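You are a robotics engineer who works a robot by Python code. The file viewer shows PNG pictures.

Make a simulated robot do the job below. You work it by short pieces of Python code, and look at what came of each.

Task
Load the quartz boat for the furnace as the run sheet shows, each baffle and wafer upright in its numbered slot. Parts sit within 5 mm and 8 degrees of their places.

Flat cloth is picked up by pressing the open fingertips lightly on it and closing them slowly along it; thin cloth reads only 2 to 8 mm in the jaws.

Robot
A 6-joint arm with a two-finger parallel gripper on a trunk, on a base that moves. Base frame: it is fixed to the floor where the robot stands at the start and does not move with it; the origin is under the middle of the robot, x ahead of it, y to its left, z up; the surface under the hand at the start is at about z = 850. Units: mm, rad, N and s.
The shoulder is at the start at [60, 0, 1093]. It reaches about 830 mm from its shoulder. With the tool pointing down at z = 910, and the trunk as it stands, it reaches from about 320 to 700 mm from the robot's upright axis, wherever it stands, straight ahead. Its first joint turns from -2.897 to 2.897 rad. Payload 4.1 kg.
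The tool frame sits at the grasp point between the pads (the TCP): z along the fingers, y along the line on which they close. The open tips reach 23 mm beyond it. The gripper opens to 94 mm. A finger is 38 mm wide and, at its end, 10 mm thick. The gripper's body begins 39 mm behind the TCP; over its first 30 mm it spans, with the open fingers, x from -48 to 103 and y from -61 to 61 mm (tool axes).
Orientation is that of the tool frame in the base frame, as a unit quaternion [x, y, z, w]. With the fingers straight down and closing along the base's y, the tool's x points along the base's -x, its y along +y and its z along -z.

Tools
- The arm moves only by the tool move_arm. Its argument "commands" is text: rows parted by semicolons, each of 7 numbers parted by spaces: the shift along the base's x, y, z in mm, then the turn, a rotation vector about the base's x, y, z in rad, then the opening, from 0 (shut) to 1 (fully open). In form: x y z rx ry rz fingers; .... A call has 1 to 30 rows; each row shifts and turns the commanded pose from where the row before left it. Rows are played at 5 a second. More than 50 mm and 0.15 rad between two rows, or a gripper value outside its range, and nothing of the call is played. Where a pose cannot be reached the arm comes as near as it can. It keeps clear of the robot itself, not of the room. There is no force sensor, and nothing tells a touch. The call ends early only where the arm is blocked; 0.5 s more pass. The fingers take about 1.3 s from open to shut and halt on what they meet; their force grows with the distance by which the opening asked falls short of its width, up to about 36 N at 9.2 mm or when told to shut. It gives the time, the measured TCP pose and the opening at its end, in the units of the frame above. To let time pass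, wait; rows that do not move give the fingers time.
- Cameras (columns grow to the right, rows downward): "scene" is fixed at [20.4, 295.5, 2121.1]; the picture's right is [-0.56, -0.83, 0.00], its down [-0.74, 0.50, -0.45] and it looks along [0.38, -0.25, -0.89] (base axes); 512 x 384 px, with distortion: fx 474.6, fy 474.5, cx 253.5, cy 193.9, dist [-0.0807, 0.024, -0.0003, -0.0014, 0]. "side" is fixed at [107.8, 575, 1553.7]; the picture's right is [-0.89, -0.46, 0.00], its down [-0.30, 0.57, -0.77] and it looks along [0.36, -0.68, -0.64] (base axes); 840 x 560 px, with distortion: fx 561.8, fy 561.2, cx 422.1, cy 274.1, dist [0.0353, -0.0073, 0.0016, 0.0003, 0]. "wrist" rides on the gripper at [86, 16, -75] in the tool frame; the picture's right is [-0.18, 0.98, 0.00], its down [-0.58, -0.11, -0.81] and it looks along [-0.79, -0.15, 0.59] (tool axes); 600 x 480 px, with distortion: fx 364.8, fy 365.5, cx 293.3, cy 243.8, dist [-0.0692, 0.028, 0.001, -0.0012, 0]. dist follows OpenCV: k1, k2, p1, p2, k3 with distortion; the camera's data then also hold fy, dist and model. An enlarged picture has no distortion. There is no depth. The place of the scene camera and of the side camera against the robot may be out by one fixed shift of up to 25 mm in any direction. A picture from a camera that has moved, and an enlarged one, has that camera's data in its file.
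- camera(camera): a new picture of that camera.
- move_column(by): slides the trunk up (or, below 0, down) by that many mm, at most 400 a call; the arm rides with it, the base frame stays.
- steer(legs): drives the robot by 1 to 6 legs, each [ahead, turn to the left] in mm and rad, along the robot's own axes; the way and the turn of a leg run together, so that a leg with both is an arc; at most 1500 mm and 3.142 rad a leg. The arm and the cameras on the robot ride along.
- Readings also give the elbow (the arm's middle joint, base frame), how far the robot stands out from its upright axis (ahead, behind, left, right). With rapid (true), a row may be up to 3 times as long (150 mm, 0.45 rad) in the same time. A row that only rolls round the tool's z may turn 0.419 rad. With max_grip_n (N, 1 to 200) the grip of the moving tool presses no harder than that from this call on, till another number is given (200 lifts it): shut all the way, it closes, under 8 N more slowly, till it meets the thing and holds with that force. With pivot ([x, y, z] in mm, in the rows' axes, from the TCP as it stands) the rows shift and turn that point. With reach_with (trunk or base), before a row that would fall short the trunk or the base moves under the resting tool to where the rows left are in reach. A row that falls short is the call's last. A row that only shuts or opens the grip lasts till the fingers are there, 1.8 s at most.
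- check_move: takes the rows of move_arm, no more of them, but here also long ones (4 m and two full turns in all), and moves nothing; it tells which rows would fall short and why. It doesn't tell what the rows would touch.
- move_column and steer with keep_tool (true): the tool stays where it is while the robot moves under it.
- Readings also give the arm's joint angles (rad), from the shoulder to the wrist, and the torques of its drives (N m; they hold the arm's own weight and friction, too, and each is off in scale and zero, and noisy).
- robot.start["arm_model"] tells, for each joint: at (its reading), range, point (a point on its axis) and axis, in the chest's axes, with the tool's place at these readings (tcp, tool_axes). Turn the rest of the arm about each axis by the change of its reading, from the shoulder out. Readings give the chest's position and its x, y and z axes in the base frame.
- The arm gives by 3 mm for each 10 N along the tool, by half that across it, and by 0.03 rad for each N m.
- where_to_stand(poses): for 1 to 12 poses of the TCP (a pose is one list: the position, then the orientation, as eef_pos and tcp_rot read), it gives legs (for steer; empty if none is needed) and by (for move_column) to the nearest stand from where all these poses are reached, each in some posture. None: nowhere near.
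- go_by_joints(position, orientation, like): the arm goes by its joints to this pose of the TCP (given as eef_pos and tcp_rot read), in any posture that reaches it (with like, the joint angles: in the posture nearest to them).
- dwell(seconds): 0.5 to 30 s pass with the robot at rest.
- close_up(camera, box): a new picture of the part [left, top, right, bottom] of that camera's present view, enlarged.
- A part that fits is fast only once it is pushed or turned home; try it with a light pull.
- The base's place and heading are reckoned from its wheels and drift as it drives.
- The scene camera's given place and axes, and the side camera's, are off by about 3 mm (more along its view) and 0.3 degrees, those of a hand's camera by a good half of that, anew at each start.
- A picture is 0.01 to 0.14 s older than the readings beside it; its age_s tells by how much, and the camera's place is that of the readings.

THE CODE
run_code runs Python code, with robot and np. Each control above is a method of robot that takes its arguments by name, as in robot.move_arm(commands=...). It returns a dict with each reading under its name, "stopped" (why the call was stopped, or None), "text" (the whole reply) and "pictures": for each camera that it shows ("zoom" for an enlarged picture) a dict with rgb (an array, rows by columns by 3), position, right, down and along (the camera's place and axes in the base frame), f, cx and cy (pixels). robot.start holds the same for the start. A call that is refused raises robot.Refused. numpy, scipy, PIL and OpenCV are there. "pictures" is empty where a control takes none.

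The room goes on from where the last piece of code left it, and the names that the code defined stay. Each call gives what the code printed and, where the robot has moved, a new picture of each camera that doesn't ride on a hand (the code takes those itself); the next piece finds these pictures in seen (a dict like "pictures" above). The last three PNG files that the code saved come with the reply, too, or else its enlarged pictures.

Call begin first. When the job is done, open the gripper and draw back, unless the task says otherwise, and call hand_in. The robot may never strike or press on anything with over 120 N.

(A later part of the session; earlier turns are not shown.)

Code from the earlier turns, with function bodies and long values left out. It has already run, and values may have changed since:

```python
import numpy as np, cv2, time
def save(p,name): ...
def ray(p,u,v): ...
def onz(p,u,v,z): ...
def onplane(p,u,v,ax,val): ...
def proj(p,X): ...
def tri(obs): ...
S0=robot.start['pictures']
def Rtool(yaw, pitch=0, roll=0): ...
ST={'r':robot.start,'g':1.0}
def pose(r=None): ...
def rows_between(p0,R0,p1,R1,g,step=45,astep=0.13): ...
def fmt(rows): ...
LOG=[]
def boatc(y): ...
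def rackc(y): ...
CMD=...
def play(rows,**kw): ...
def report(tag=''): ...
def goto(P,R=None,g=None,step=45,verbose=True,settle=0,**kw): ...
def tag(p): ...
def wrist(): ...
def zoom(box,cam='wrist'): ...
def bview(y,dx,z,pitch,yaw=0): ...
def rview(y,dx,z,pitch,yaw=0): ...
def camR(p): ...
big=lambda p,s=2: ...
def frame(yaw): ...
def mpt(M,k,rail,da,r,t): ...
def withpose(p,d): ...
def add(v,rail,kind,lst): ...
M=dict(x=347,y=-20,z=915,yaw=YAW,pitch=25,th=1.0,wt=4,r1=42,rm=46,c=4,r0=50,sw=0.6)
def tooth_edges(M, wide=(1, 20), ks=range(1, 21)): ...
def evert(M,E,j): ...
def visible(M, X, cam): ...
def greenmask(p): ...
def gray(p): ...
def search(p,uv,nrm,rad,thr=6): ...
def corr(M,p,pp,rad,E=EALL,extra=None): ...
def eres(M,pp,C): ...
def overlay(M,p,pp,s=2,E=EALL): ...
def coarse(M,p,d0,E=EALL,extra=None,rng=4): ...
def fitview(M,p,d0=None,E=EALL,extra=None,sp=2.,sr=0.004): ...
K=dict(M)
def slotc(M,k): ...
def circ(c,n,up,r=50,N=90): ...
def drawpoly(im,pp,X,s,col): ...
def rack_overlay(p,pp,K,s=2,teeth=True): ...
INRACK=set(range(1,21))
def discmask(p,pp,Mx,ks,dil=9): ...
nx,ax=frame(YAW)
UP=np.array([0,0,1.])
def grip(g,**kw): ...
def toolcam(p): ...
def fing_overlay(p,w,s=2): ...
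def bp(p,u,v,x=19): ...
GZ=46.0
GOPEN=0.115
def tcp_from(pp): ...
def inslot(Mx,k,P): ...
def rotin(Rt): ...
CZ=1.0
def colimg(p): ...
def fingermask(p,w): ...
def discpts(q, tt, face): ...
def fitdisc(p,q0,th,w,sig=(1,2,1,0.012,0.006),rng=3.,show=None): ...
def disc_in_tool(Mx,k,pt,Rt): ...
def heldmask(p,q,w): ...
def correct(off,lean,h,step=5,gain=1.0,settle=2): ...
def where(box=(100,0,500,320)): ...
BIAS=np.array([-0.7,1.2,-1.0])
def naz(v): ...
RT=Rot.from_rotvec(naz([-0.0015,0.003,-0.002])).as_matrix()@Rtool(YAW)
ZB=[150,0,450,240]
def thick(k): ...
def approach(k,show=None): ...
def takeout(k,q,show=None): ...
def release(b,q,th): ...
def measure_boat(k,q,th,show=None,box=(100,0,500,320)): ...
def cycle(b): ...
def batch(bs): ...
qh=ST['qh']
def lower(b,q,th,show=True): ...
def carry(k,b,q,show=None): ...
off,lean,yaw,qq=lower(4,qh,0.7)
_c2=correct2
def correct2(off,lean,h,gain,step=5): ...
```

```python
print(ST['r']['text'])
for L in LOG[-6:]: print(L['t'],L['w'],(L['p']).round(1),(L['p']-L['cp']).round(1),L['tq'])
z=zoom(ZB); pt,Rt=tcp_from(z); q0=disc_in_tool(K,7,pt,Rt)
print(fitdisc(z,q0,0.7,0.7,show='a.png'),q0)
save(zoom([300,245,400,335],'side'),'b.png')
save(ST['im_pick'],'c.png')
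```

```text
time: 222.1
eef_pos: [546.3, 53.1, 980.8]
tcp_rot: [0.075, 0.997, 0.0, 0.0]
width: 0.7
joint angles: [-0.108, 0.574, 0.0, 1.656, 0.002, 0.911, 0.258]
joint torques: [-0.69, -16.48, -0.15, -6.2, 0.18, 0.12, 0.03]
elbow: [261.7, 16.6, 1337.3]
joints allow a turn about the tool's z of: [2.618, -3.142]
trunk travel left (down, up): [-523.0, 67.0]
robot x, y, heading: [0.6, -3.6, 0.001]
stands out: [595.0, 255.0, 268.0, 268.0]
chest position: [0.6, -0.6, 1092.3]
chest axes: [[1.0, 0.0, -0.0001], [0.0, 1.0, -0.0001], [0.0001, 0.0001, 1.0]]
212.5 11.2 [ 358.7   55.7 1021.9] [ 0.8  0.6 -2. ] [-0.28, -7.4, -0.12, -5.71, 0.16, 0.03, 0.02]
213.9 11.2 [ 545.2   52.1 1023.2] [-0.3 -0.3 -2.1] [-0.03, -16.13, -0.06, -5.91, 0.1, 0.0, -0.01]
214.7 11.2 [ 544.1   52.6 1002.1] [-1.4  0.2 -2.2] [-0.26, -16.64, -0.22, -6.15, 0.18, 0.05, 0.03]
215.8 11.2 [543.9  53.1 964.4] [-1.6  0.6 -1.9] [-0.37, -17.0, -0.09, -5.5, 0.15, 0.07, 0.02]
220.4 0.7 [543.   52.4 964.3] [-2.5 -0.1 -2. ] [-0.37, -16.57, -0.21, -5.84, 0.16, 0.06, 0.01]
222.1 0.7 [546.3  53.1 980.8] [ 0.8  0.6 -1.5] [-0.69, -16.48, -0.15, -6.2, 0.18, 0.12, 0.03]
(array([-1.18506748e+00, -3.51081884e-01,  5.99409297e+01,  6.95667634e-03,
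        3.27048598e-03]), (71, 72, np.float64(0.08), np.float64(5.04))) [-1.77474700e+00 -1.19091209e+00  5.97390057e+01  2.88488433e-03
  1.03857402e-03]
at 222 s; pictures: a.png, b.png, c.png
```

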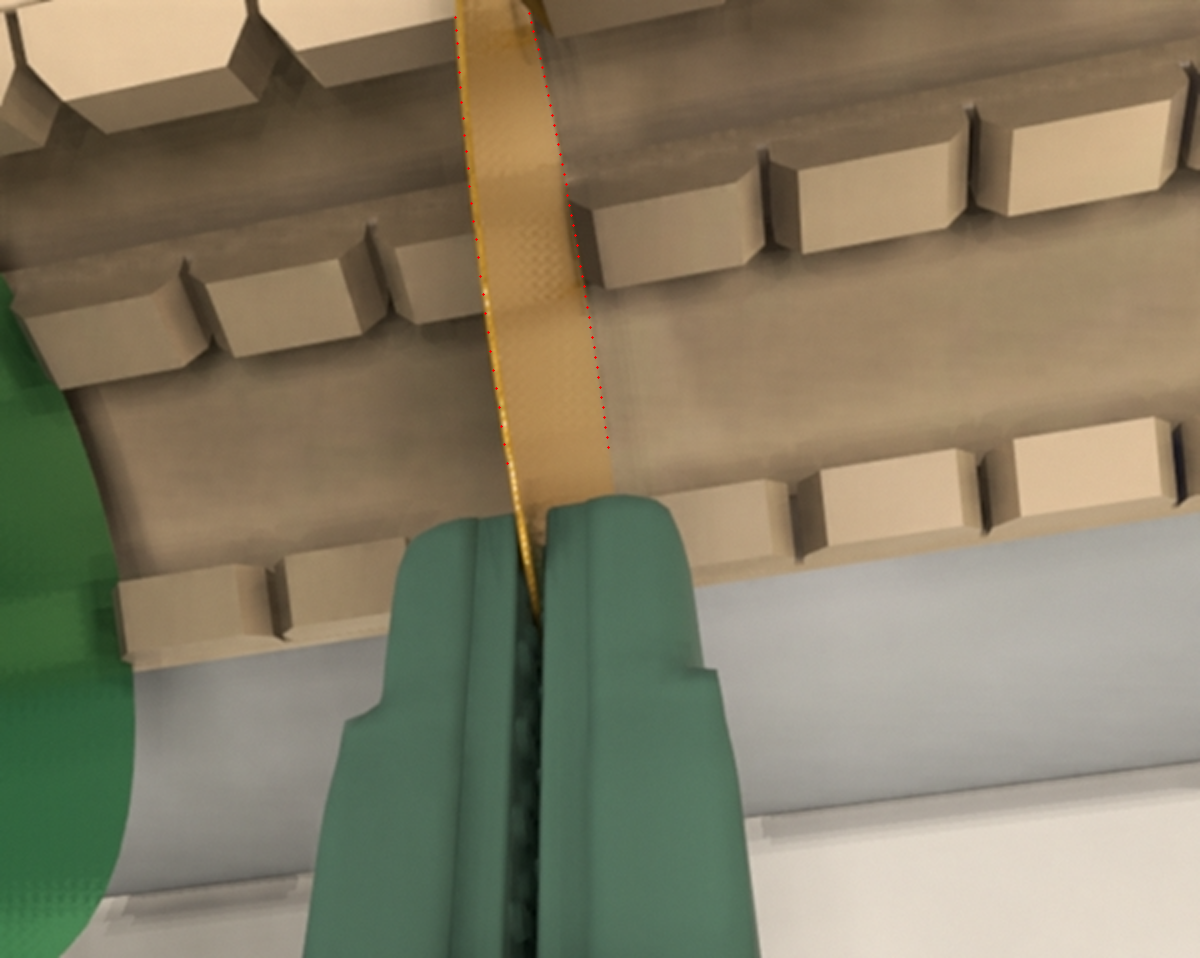

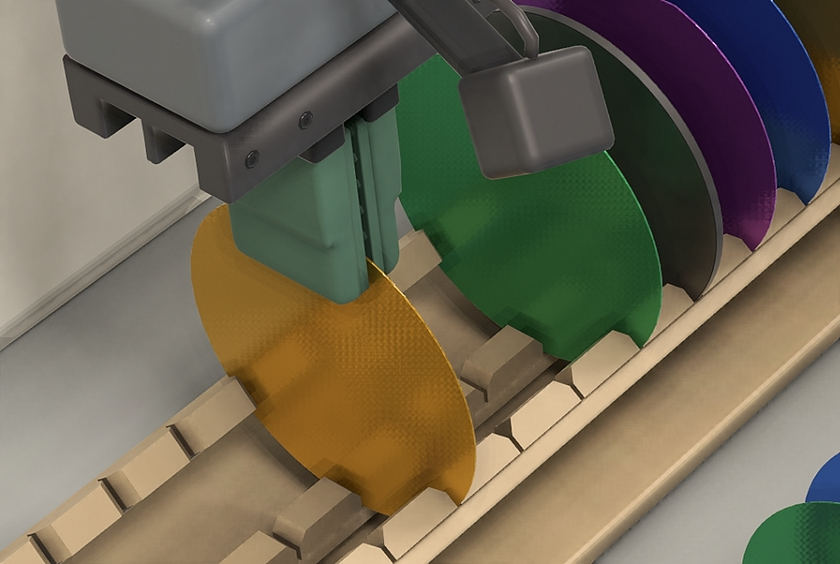

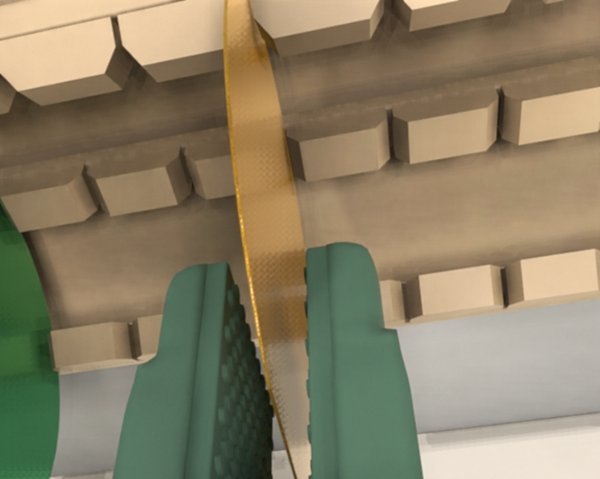

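```python
grip(GOPEN); ST['r']=robot.dwell(seconds=0.5); print(ST['r']['width'])
def seatgrip(k,show=None):
    th=thick(k)
    for it in range(4):
        z=zoom(ZB); pt,Rt=tcp_from(z); q0=disc_in_tool(K,k,pt,Rt); q,inf=fitdisc(z,q0,th,11,rng=2.4,show=show)
        yp=q[1]+30*q[3]+0.1
        print(' grip ',k,'pred',q0[:3].round(2),'fit',q[:3].round(2),(q[3:]*1e3).round(1),inf[0],float(inf[3]),'pad off',round(yp,2))
        assert abs(yp)<2.6 and abs(q[1]-q0[1])<2.3,'grip offset'
        if abs(yp)<0.55 or it==3: break
        goto(CMD['p']+ax*0.7*yp,settle=2,verbose=False)
    return q,z
goto(CMD['p']-UP*16,step=8,settle=2)
q,z=seatgrip(7)
print(ST['r']['time'])
r=grip(0,max_grip_n=16); print(r['time'],r['width'],r['text'][:80])
for i in range(3):
    r=robot.dwell(seconds=0.5); ST['r']=r; print(r['time'],r['width'])
goto(CMD['p']+UP*16,step=4,settle=1)
z=zoom(ZB); q2,inf=fitdisc(z,np.r_[q[0],0,q[2],0,0.003],0.7,0.7,rng=1.5,show='a.png');print(q2,inf)
save(zoom([300,245,400,335],'side'),'b.png')
```

```text
10.7
 at [546.1  52.3 964.7] err [ 0.6 -0.2 -1.6] rot [ 1. -3.  4.] w 10.7 t 224.3 chz 1092.3
 grip  7 pred [-0.37 -1.07 44.69] fit [-0.3  -0.18 44.8 ] [11.2  2.5] 72 5.02 pad off 0.26
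224.3
225.3 0.0 time: 225.3
eef_pos: [546.1, 52.3, 964.6]
tcp_rot: [0.075, 0.997, 0.0, 0.0]
widt
225.8 0.0
226.3 0.0
226.8 0.0
 at [545.1  51.6 982.4] err [-0.4 -0.9  0.1] rot [ 1. -3.  4.] w 0.0 t 228.0 chz 1092.3
[-2.11380838e-01 -7.90269831e-02  4.48277850e+01 -1.21103971e-03
  2.04894631e-03] (73, 73, np.float64(0.08), np.float64(5.14))
at 228 s; pictures: scene, side, a.png, b.png
```

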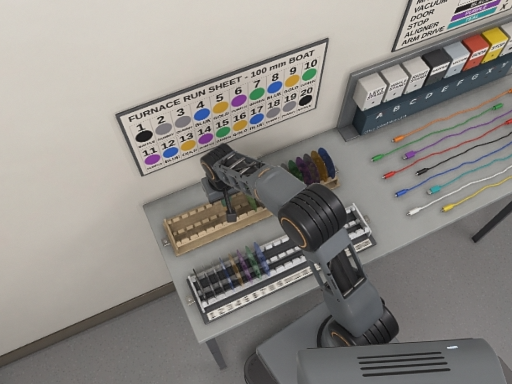

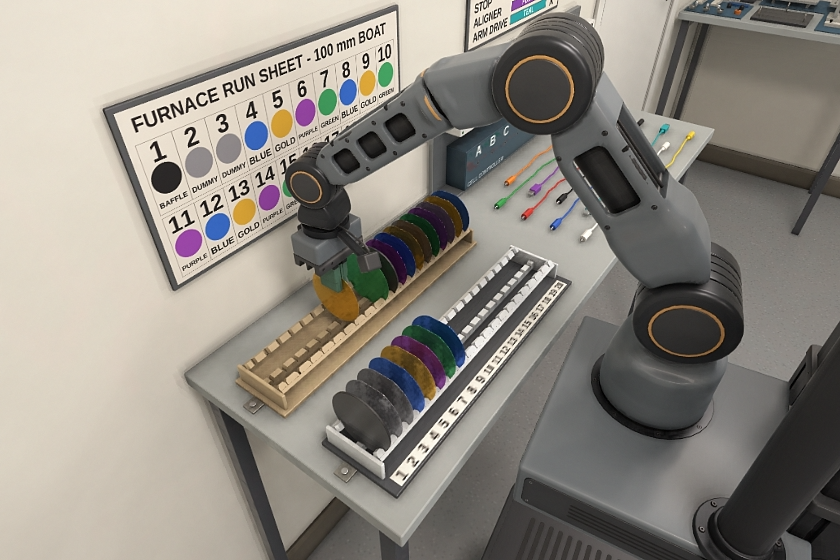

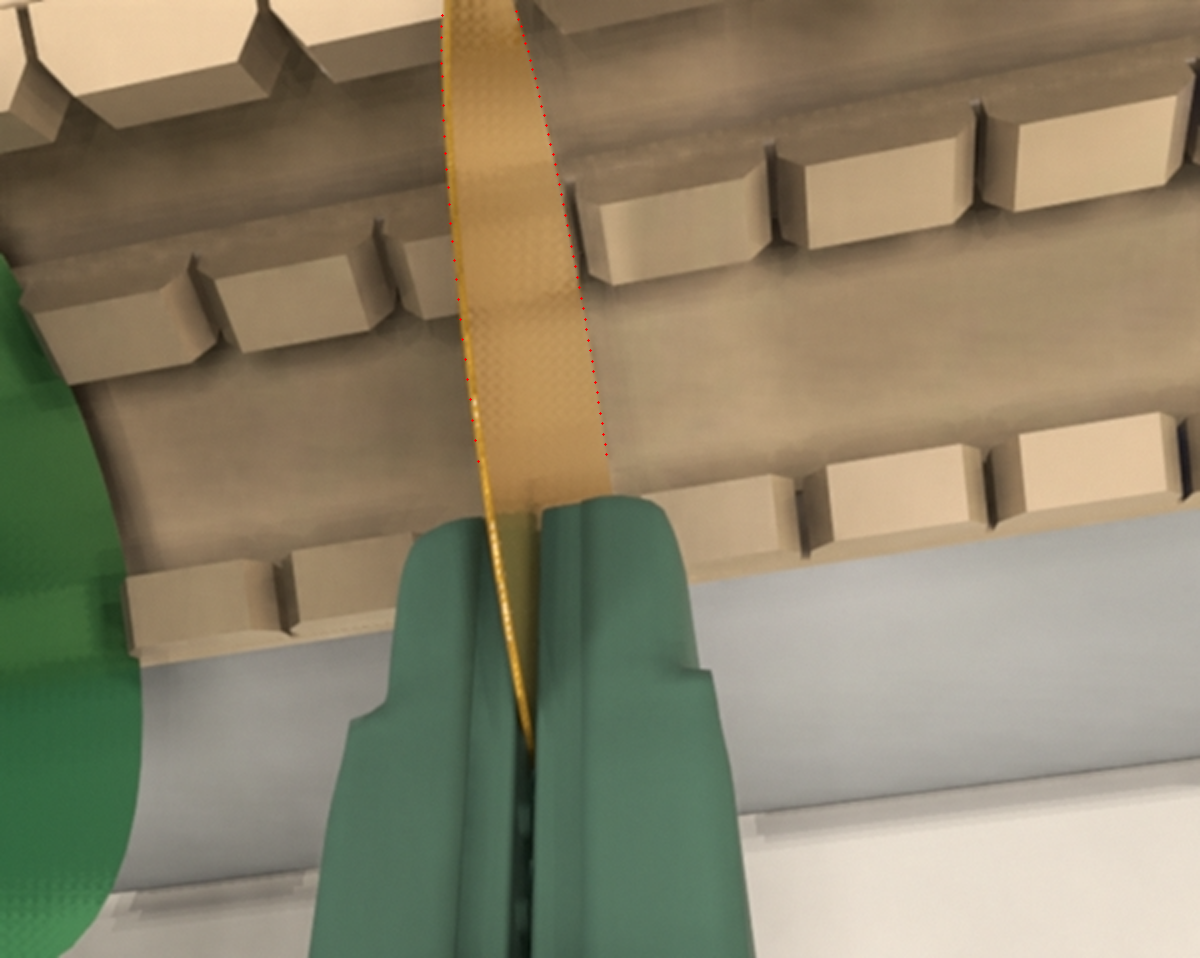

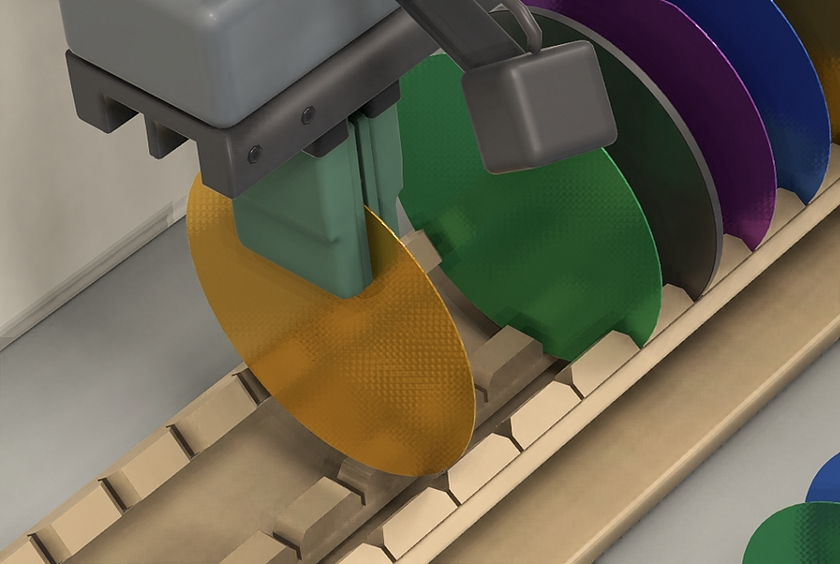

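```python
def takeout(k,q,show=None):
    th=thick(k)
    for tr in range(3):
        grip(0,max_grip_n=16); ST['r']=robot.dwell(seconds=0.6); w0=ST['r']['width']
        if w0<(2.9 if th>2 else 0.55): break
        print(' loose grip',w0); assert tr<2,'no squeeze'
        grip(GOPEN); ST['r']=robot.dwell(seconds=0.5)
    goto(CMD['p']+UP*16,step=4,verbose=False,settle=1)
    z=zoom(ZB); q2,inf=fitdisc(z,np.r_[q[0],0,q[2],0,0.002],th,th,rng=1.5,show=show)
    q3,inf3=fitdisc(z,np.r_[q[0],0,q[2]+16,0,0.002],th,th,rng=1.05)
    print(' held',k,'w',w0,ST['r']['width'],'fit',q2[:3].round(2),(q2[3:]*1e3).round(1),float(inf[2]),'score held',float(inf[3]),'seated',float(inf3[3]))
    assert inf[3]>inf3[3],'left behind?'
    return q2,inf
def approach(k,show=None):
    th=thick(k); c=slotc(K,k)-naz([BIAS[0],0.9,BIAS[2]])
    if CMD['p'][2]<K['z']+95: goto(np.r_[CMD['p'][:2],K['z']+100],step=25,verbose=False)
    goto(c+UP*105,RT,g=GOPEN,step=40,verbose=False)
    goto(c+UP*84,step=20,settle=2,verbose=False)
    for it in range(3):
        z=zoom(ZB); pt,Rt=tcp_from(z); q0=disc_in_tool(K,k,pt,Rt); q,inf=fitdisc(z,q0,th,11,rng=2.4)
        ytop=q[1]+35*q[3]
        print(' hover',k,'pred',q0[:3].round(2),'fit',q[:3].round(2),(q[3:]*1e3).round(1),inf[0],float(inf[3]))
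        assert abs(q0[1]-q[1])<2.3 and abs(ytop)<4.5, 'hover offset'
        if abs(ytop)<1.3: break
        goto(CMD['p']+ax*0.7*ytop,settle=2,verbose=False)
    assert abs(ytop)<2.2
    goto(CMD['p']+UP*(GZ-84)+ax*0.5*ytop,step=13,settle=2,verbose=False)
    return seatgrip(k,show)
qh=np.r_[(q[0]+q2[0])/2,0.,(q[2]+q2[2])/2,0,0.003]; ST['qh']=qh
off,lean,yaw,qq=carry(7,9,qh,show=True)
assert abs(off[1])<1.3 and -1<off[2]<3.2 and abs(qq[1])<0.9
release(9,qh,0.7); save(ST['im_boat'],'c.png')
batch([10,11,12])
```

```text
boat 9 off [ 0.8   1.13 20.51] lean,yaw [ 1.8 -1. ] | d [0.4 0.1 0.6] 160 0.2 q [-0.2 -0.1 44.8] 73 4.7
 boat 9 off [-0.07  0.06 13.27] lean,yaw [ 2.6 -0.4] | d [1.  0.3 1.1] 159 0.25 q [-0.4 -0.1 44.8] 73 4.75
 boat 9 off [-0.4  -0.43  1.27] lean,yaw [ 0.8 -0.7] | d [ 0.3 -1.9  0.9] 160 0.26 q [-0.2 -0.1 44.8] 72 4.91
 released 9 w 10.9 [-0.46  0.09 44.79] [-0.8  1.5] (74, 75, np.float64(0.11), np.float64(4.86))
== slot 10 from 10
 hover 10 pred [-0.43 -2.86 83.14] fit [-0.3 -1.7 83.2] [ 7.1 -0.3] 71 4.93
 hover 10 pred [ 0.42 -0.25 81.97] fit [ 0.48 -0.3  82.03] [8.  0.5] 69 5.0
 grip  10 pred [-0.58 -0.93 44.27] fit [-1.13  0.07 44.17] [5.2 2.3] 75 5.1 pad off 0.33
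 held 10 w 0.3 0.3 fit [-8.800e-01 -2.000e-02  4.427e+01] [-1.1  2.1] 0.07 score held 5.02 seated 4.0
 boat 10 off [-1.17  0.08 21.53] lean,yaw [ 2.1 -0.3] | d [-0.4 -0.1  0.6] 176 0.24 q [-1.  -0.1 44.2] 74 4.77
 boat 10 off [-0.62  0.34 12.97] lean,yaw [ 1.9 -0.1] | d [0.3 0.8 0.6] 163 0.25 q [-1.  -0.1 44.2] 75 4.8
 boat 10 off [ 0.31 -0.06  0.45] lean,yaw [1.4 0.1] | d [ 0.9 -1.2  0.6] 166 0.28 q [-0.9 -0.  44.2] 70 4.36
 released 10 w 11.1 [-0.95 -0.57 44.14] [-14.8   1.8] (72, 75, np.float64(0.13), np.float64(4.4))
== slot 11 from 12
 hover 12 pred [-1.33  0.51 83.48] fit [-1.030e+00  3.000e-02  8.356e+01] [-1.5  0.8] 71 5.16
 grip  12 pred [-0.34  1.36 45.16] fit [-0.68  1.52 45.12] [-2.4  0.2] 84 5.39 pad off 1.55
 grip  12 pred [ 0.64  1.12 45.12] fit [-0.12  0.23 44.89] [-0.2  3.1] 72 5.22 pad off 0.32
 held 12 w 0.0 0.0 fit [-0.2   0.06 44.85] [-0.1  1.2] 0.06 score held 5.23 seated 4.62
 boat 11 off [-0.17 -0.36 20.14] lean,yaw [ 1.5 -0.5] | d [ 0.1 -0.6 -0. ] 162 0.22 q [-0.7  0.1 44.8] 74 4.69
 boat 11 off [-0.02 -0.17 13.78] lean,yaw [-0.1 -0.9] | d [ 1.  -0.  -0.7] 158 0.25 q [-0.5  0.1 44.8] 73 4.63
 boat 11 off [ 0.74 -0.54  2.51] lean,yaw [ 1.2 -0.5] | d [-0.5  0.4 -0.7] 158 0.28 q [-0.7  0.  44.7] 73 4.59
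 released 11 w 10.9 [ 0.27  0.11 45.05] [-2.   3.5] (73, 73, np.float64(0.09), np.float64(4.7))
== slot 12 from 13
 hover 13 pred [ 0.6   0.69 84.45] fit [ 0.55  1.11 84.44] [0.5 1.1] 68 4.95
 grip  13 pred [-0.3  -1.09 45.02] fit [-0.43 -0.74 45.06] [ 0.5 -1.3] 72 5.1 pad off -0.63
 grip  13 pred [ 0.39 -0.72 47.21] fit [-0.15 -0.99 47.09] [ 0.2 -0. ] 70 5.1 pad off -0.88
 grip  13 pred [ 0.28  0.41 45.19] fit [-1.600e-01  1.000e-02  4.507e+01] [-0.   1.6] 72 5.0 pad off 0.1
 held 13 w 0.0 0.0 fit [-4.800e-01 -3.000e-02  4.502e+01] [-2.7  2.8] 0.08 score held 5.2 seated 4.77
 boat 12 off [ 0.52  0.07 21.68] lean,yaw [ 0.6 -0.9] | d [-0.1 -1.7  0.6] 163 0.22 q [-0.5  0.  45. ] 73 4.89
 boat 12 off [ 0.34  0.16 11.93] lean,yaw [ 1.  -0.7] | d [ 0.2 -0.3 -0.4] 159 0.26 q [-0.5  0.  45. ] 73 4.86
 boat 12 off [0.29 0.11 2.14] lean,yaw [ 0.8 -0.4] | d [-1.  -1.1  0.4] 165 0.26 q [-0.6  0.1 45. ] 73 4.76
 released 12 w 10.8 [-0.34  0.13 45.05] [-0.2  2.2] (73, 75, np.float64(0.09), np.float64(4.72))
at 288 s; pictures: scene, side, c.png, a.png, b.png
```

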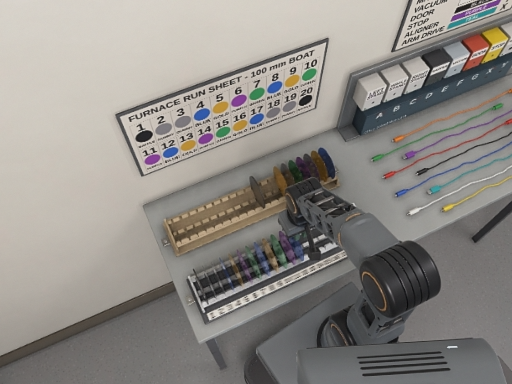

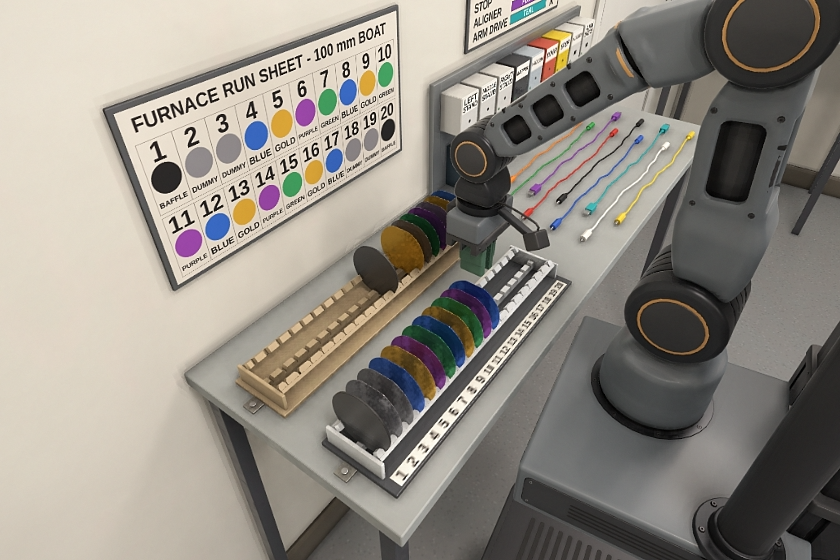

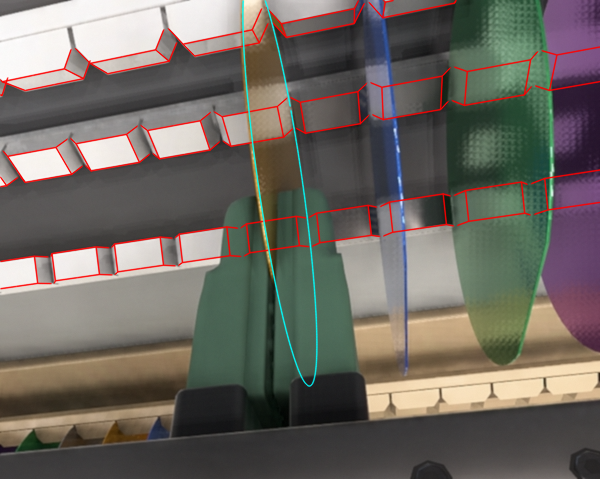

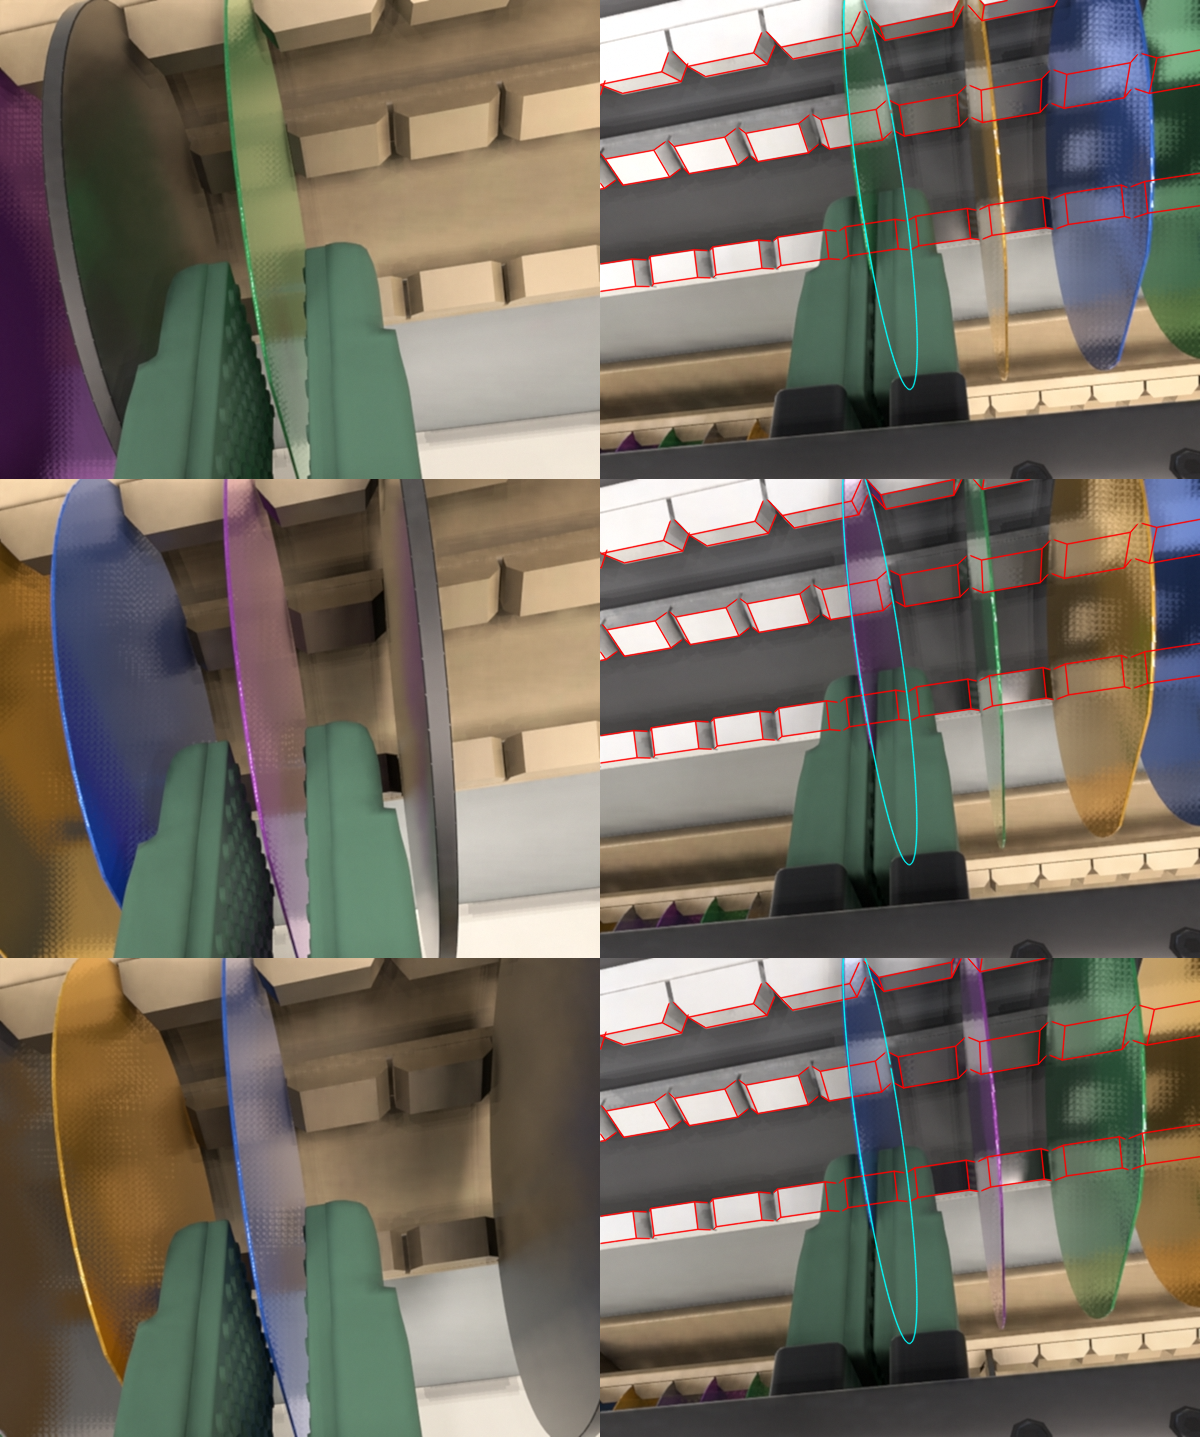

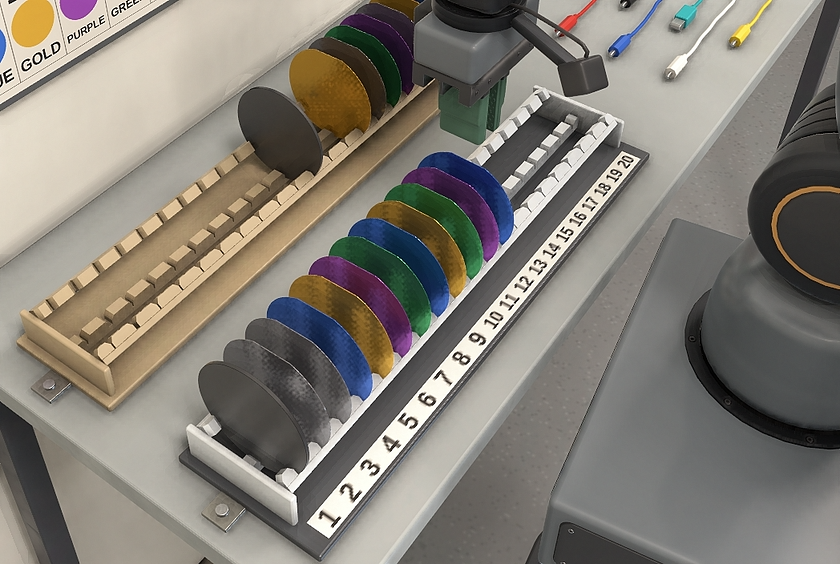

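```python
for nm,a_,b_ in [('ctrl front-left bottom',(361,137),(465,192)),('label box front-left top',(367,91),(461,101)),('label box front-left bottom',(365,111),(461,139)),('back plate top',(350,73),(431,85))]:
    X,e=tri([(S0['scene'],*a_),(S0['side'],*b_)]); print(nm,X.round(0),np.round(e,0),'rel slot20 n,a,z',inslot(K,20,X).round(0))
batch([13,14,15])
```

```text
ctrl front-left bottom [ 532. -456.  866.] [5. 5.] rel slot20 n,a,z [  64. -181.  -53.]
label box front-left top [ 547. -436. 1088.] [2. 2.] rel slot20 n,a,z [  76. -159.  169.]
label box front-left bottom [ 542. -444. 1001.] [6. 6.] rel slot20 n,a,z [  73. -167.   82.]
back plate top [ 607. -418. 1117.] [2. 2.] rel slot20 n,a,z [ 132. -131.  198.]
== slot 13 from 14
 hover 14 pred [-1.04  1.05 82.31] fit [-1.08  0.78 82.29] [4.  1.1] 71 5.21
 grip  14 pred [ 0.85 -0.33 45.28] fit [ 4.900e-01 -1.000e-02  4.518e+01] [7.6 3.5] 72 5.17 pad off 0.32
 held 14 w 0.2 0.2 fit [ 0.25  0.1  45.13] [-0.2  2.7] 0.06 score held 5.45 seated 4.83
 boat 13 off [-0.08 -0.32 21.  ] lean,yaw [0.5 0.1] | d [-0. -0. -0.] 153 0.32 q [-0.2  0.  45. ] 74 4.67
 boat 13 off [-0.25  0.93 12.38] lean,yaw [ 1.2 -0.7] | d [-0. -1.  0.] 154 0.27 q [ 0.1  0.1 45.1] 71 4.59
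 boat 13 off [-0.48  0.99 13.43] lean,yaw [ 0.9 -0.7] | d [-1.4 -0.8  0.8] 152 0.25 q [-0.1  0.  45. ] 73 4.7
 boat 13 off [ 0.12 -0.33 12.17] lean,yaw [ 0.2 -1.4] | d [ 0.2 -1.6  0.5] 152 0.26 q [-0.2  0.  45. ] 73 4.73
 boat 13 off [0.01 0.59 2.32] lean,yaw [ 0.1 -0.6] | d [-0.4 -0.9 -0.4] 158 0.29 q [ 0.1  0.  45.1] 70 4.78
 released 13 w 11.0 [ 0.63 -0.12 45.19] [1.2 5.8] (71, 73, np.float64(0.13), np.float64(4.69))
== slot 14 from 17
 hover 17 pred [ 8.000e-02 -3.700e-01  8.252e+01] fit [4.000e-02 1.100e-01 8.253e+01] [ 6.7 -3.1] 69 5.39
 grip  17 pred [-1.320e+00 -2.000e-02  4.442e+01] fit [-1.76  0.23 44.38] [ 6.3 -3.5] 80 5.39 pad off 0.52
 held 17 w 0.0 0.0 fit [-1.55 -0.16 44.45] [0.1 2.7] 0.02 score held 5.45 seated 4.97
 boat 14 off [ 0.08  1.54 21.13] lean,yaw [-0.3 -0.9] | d [-0.6 -0.9  0.4] 161 0.24 q [-1.3 -0.1 44.5] 76 4.71
 boat 14 off [-0.57  0.27 18.61] lean,yaw [ 0.2 -0.4] | d [-0.7  0.8  0.5] 160 0.23 q [-1.4 -0.1 44.5] 75 4.68
 boat 14 off [ 0.54 -0.12 13.26] lean,yaw [-0.3 -0.7] | d [ 1.1 -0.5  0.2] 157 0.28 q [-1.5 -0.1 44.5] 75 4.63
 boat 14 off [ 0.07 -0.45  1.57] lean,yaw [1.  0.3] | d [-0.2  0.8  0.3] 166 0.29 q [-1.5 -0.1 44.5] 75 4.72
 released 14 w 10.9 [-1.94  0.   44.37] [0.1 1.9] (78, 79, np.float64(0.14), np.float64(4.68))
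== slot 15 from 16
 hover 16 pred [-2.43 -1.41 83.01] fit [-2.24e+00 -4.00e-02  8.31e+01] [5.3 0.9] 71 5.12
 grip  16 pred [-0.23 -1.17 44.2 ] fit [-1.07 -0.3  44.05] [5.8 0.2] 72 5.03 pad off -0.03
 held 16 w 0.0 0.0 fit [-0.82 -0.   44.16] [2.8 1.9] 0.08 score held 5.37 seated 4.66
 boat 15 off [-1.97 -0.69 21.51] lean,yaw [ 0.4 -0.5] | d [-0.9  0.   1.4] 165 0.24 q [-0.9 -0.1 44.1] 74 4.78
 boat 15 off [ 0.58  1.02 19.11] lean,yaw [-0.  -0.9] | d [-0.4 -0.3  0.8] 156 0.26 q [-0.9 -0.1 44.1] 75 4.78
 boat 15 off [ 0.58  1.06 12.4 ] lean,yaw [ 0.7 -0.2] | d [ 0.7 -0.1 -0.4] 160 0.24 q [-0.9 -0.  44.1] 74 4.67
 boat 15 off [ 0.09  0.15 12.44] lean,yaw [ 1.1 -0.2] | d [-0.4 -1.3  0.2] 156 0.27 q [-1.  -0.1 44.1] 75 4.6
 boat 15 off [-0.38 -0.4   2.24] lean,yaw [ 0.3 -0.2] | d [-0.3 -0.3  0.9] 154 0.28 q [-1.4  0.3 44. ] 73 4.35
 released 15 w 11.1 [-0.6   0.41 44.25] [-3.1  3.5] (77, 77, np.float64(0.06), np.float64(4.59))
at 338 s; pictures: scene, side, a.png, b.png
```

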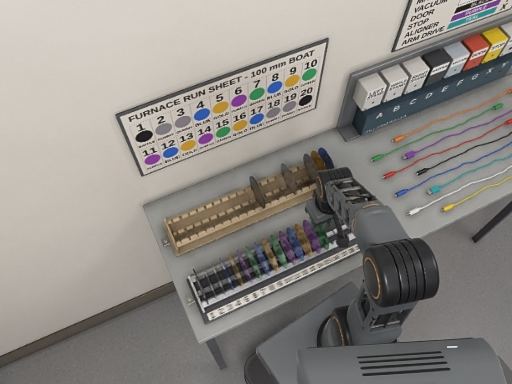

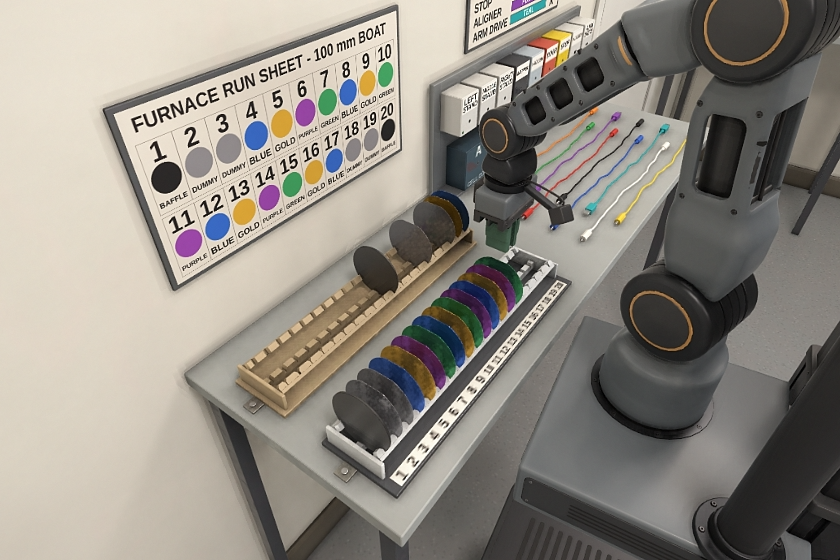

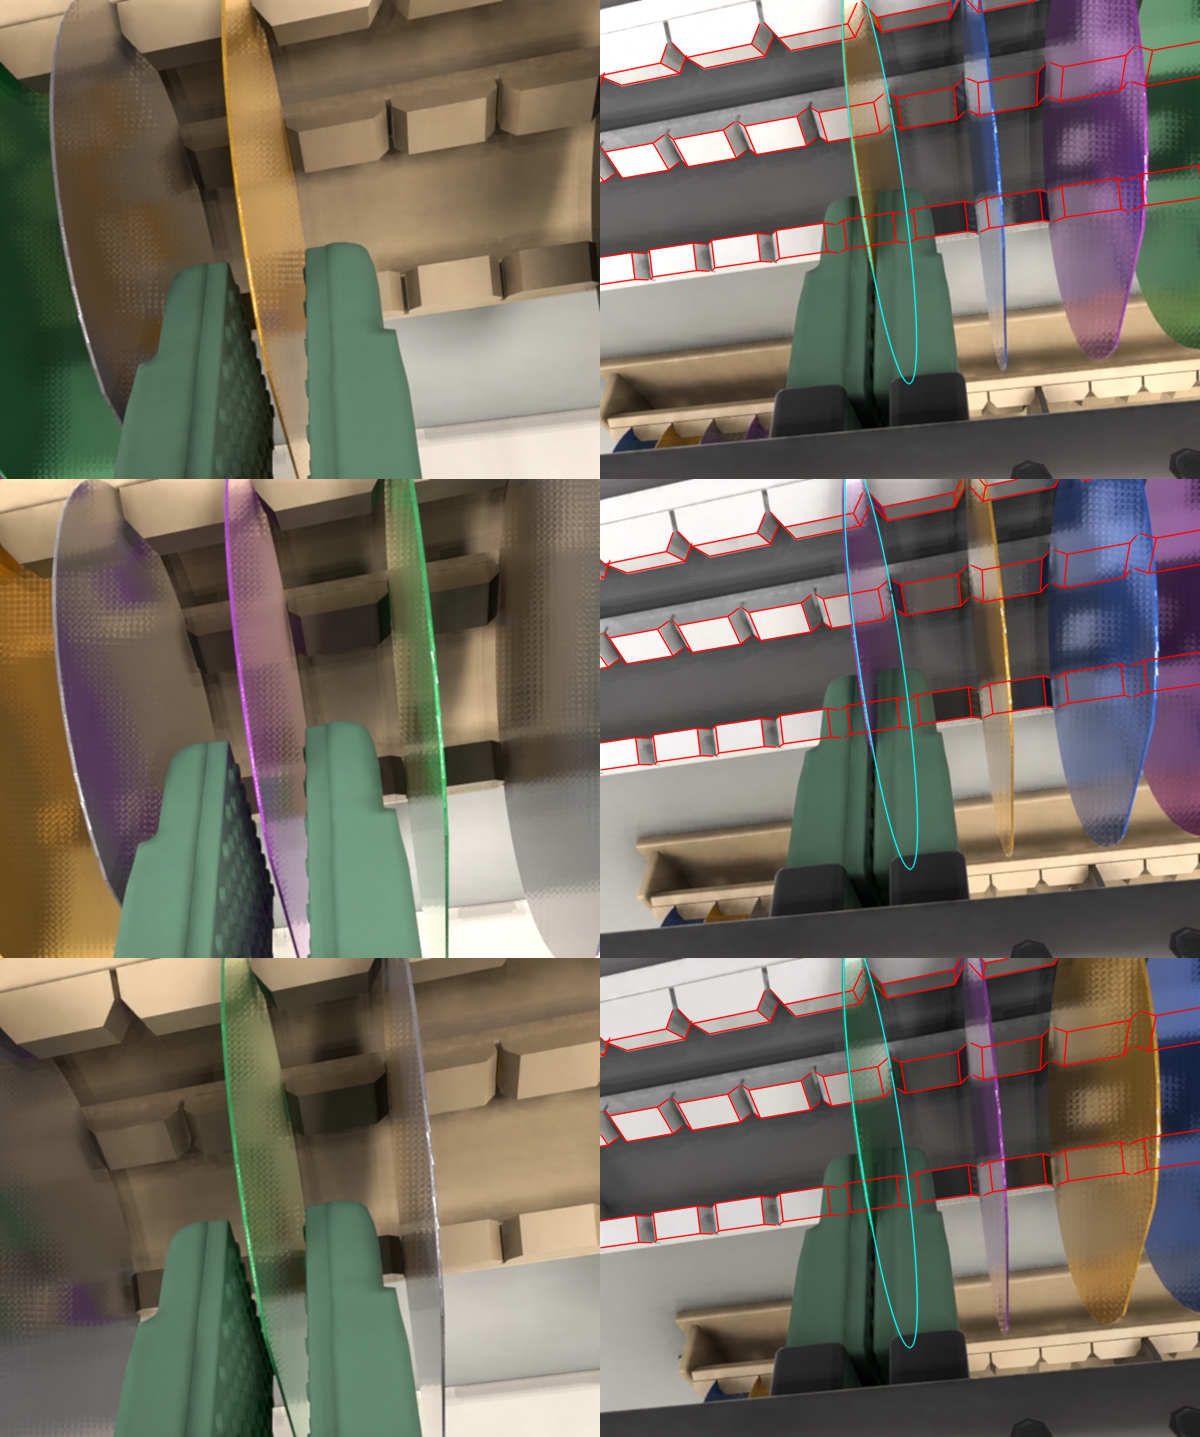

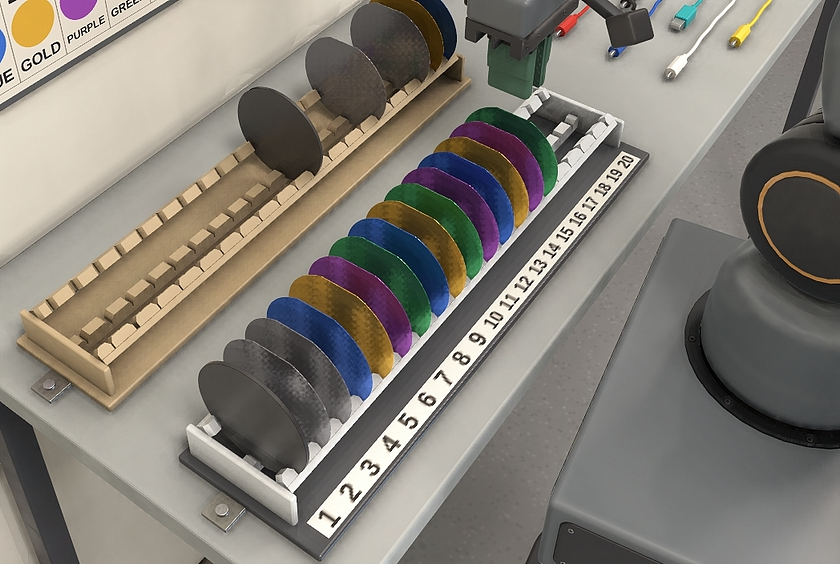

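```python
batch([16,17,18])
```

```text
== slot 16 from 19
 hover 19 pred [-0.21  0.6  82.72] fit [-0.09  0.45 82.77] [ 6.1 -0.5] 69 5.41
 grip  19 pred [ 0.78  0.91 45.76] fit [-0.21  0.47 45.6 ] [ 7.1 -0.5] 78 5.36 pad off 0.79
 grip  19 pred [-0.39 -0.44 45.95] fit [-0.86 -0.86 45.83] [ 7.5 -1.2] 73 5.27 pad off -0.53
 held 19 w 0.2 0.2 fit [-0.9  -0.13 45.81] [-0.3  1.8] 0.02 score held 5.46 seated 4.93
 boat 16 off [ 0.07  1.21 21.91] lean,yaw [-0.2 -1.3] | d [ 0.  -0.6  0.1] 135 0.23 q [-0.8 -0.1 45.9] 73 4.65
 boat 16 off [ 0.29  0.19 12.32] lean,yaw [-0.6 -2.1] | d [-0. -0.  0.] 139 0.59 q [-0.8 -0.1 45.8] 74 4.7
 boat 16 off [ 0.19 -0.38  0.69] lean,yaw [ 1.1 -0.2] | d [ 0.1 -1.8 -0.5] 146 0.32 q [-0.8 -0.1 45.8] 73 4.72
 released 16 w 10.5 [-0.92 -0.06 45.83] [-0.1  3.4] (76, 76, np.float64(0.05), np.float64(4.72))
== slot 17 from 20
 hover 20 pred [-1.12 -0.55 83.47] fit [-1.06 -0.97 83.48] [ 6.2 -1.3] 71 5.39
 grip  20 pred [-0.36  1.32 45.12] fit [-1.15  0.48 44.93] [ 6.5 -0.8] 77 5.35 pad off 0.78
 grip  20 pred [ 1.05 -0.08 45.42] fit [-3.000e-02 -4.700e-01  4.518e+01] [5.  3.4] 70 5.22 pad off -0.22
 held 20 w 0.0 0.0 fit [-5.200e-01  1.000e-02  4.504e+01] [-1.   1.8] 0.07 score held 5.48 seated 4.96
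 boat 17 off [-0.65  0.7  19.45] lean,yaw [-1.6 -2.4] | d [-0.1 -0.3  0.2] 110 0.25 q [-0.5  0.  45. ] 73 4.89
 boat 17 off [ 0.14 -0.12 13.95] lean,yaw [-0.7 -0.9] | d [-0.8  0.1  0.3] 112 0.28 q [-0.6  0.  45. ] 72 4.8
 boat 17 off [0.37 0.39 1.27] lean,yaw [-0.2 -1.1] | d [-0.3 -0.4  2. ] 118 0.32 q [-0.5 -0.  45.1] 70 4.54
 released 17 w 10.9 [-2.100e-01 -4.000e-02  4.512e+01] [0.2 2.9] (71, 74, np.float64(0.12), np.float64(4.56))
== slot 18 from 15
 hover 15 pred [-0.61  0.15 81.29] fit [-0.46 -0.7  81.34] [4.6 3. ] 65 4.54
 grip  15 pred [-1.27 -0.4  43.41] fit [-1.32  0.36 43.45] [3.9 1.7] 78 4.82 pad off 0.58
 grip  15 pred [-0.16 -0.99 45.61] fit [-0.69 -0.67 45.52] [4.3 1.9] 73 4.83 pad off -0.45
 held 15 w 0.0 0.0 fit [-4.900e-01 -2.000e-02  4.561e+01] [-0.1  2.3] 0.08 score held 5.07 seated 4.14
 boat 18 off [-0.96  3.15 20.96] lean,yaw [-1.7 -1.8] | d [-0.5  0.8  1.4] 80 0.25 q [-0.6 -0.  45.6] 69 4.21
 boat 18 off [ 0.34 -0.4  18.98] lean,yaw [-0.3 -1.9] | d [-0.3  0.1 -0.5] 70 0.28 q [-0.7 -0.  45.6] 72 4.56
 boat 18 off [ 0.31 -0.26 12.47] lean,yaw [-1.6 -1.4] | d [ 0.5 -0.2  0.8] 67 0.28 q [-0.8 -0.  45.5] 72 4.49
 boat 18 off [-0.29 -0.73  1.12] lean,yaw [-0.3 -2.3] | d [0.3 0.2 0.3] 76 0.34 q [-0.6  0.1 45.6] 65 4.35
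 released 18 w 10.9 [-0.63  0.28 45.6 ] [-1.3  1.1] (69, 77, np.float64(0.12), np.float64(4.39))
at 393 s; pictures: scene, side, a.png, b.png
```

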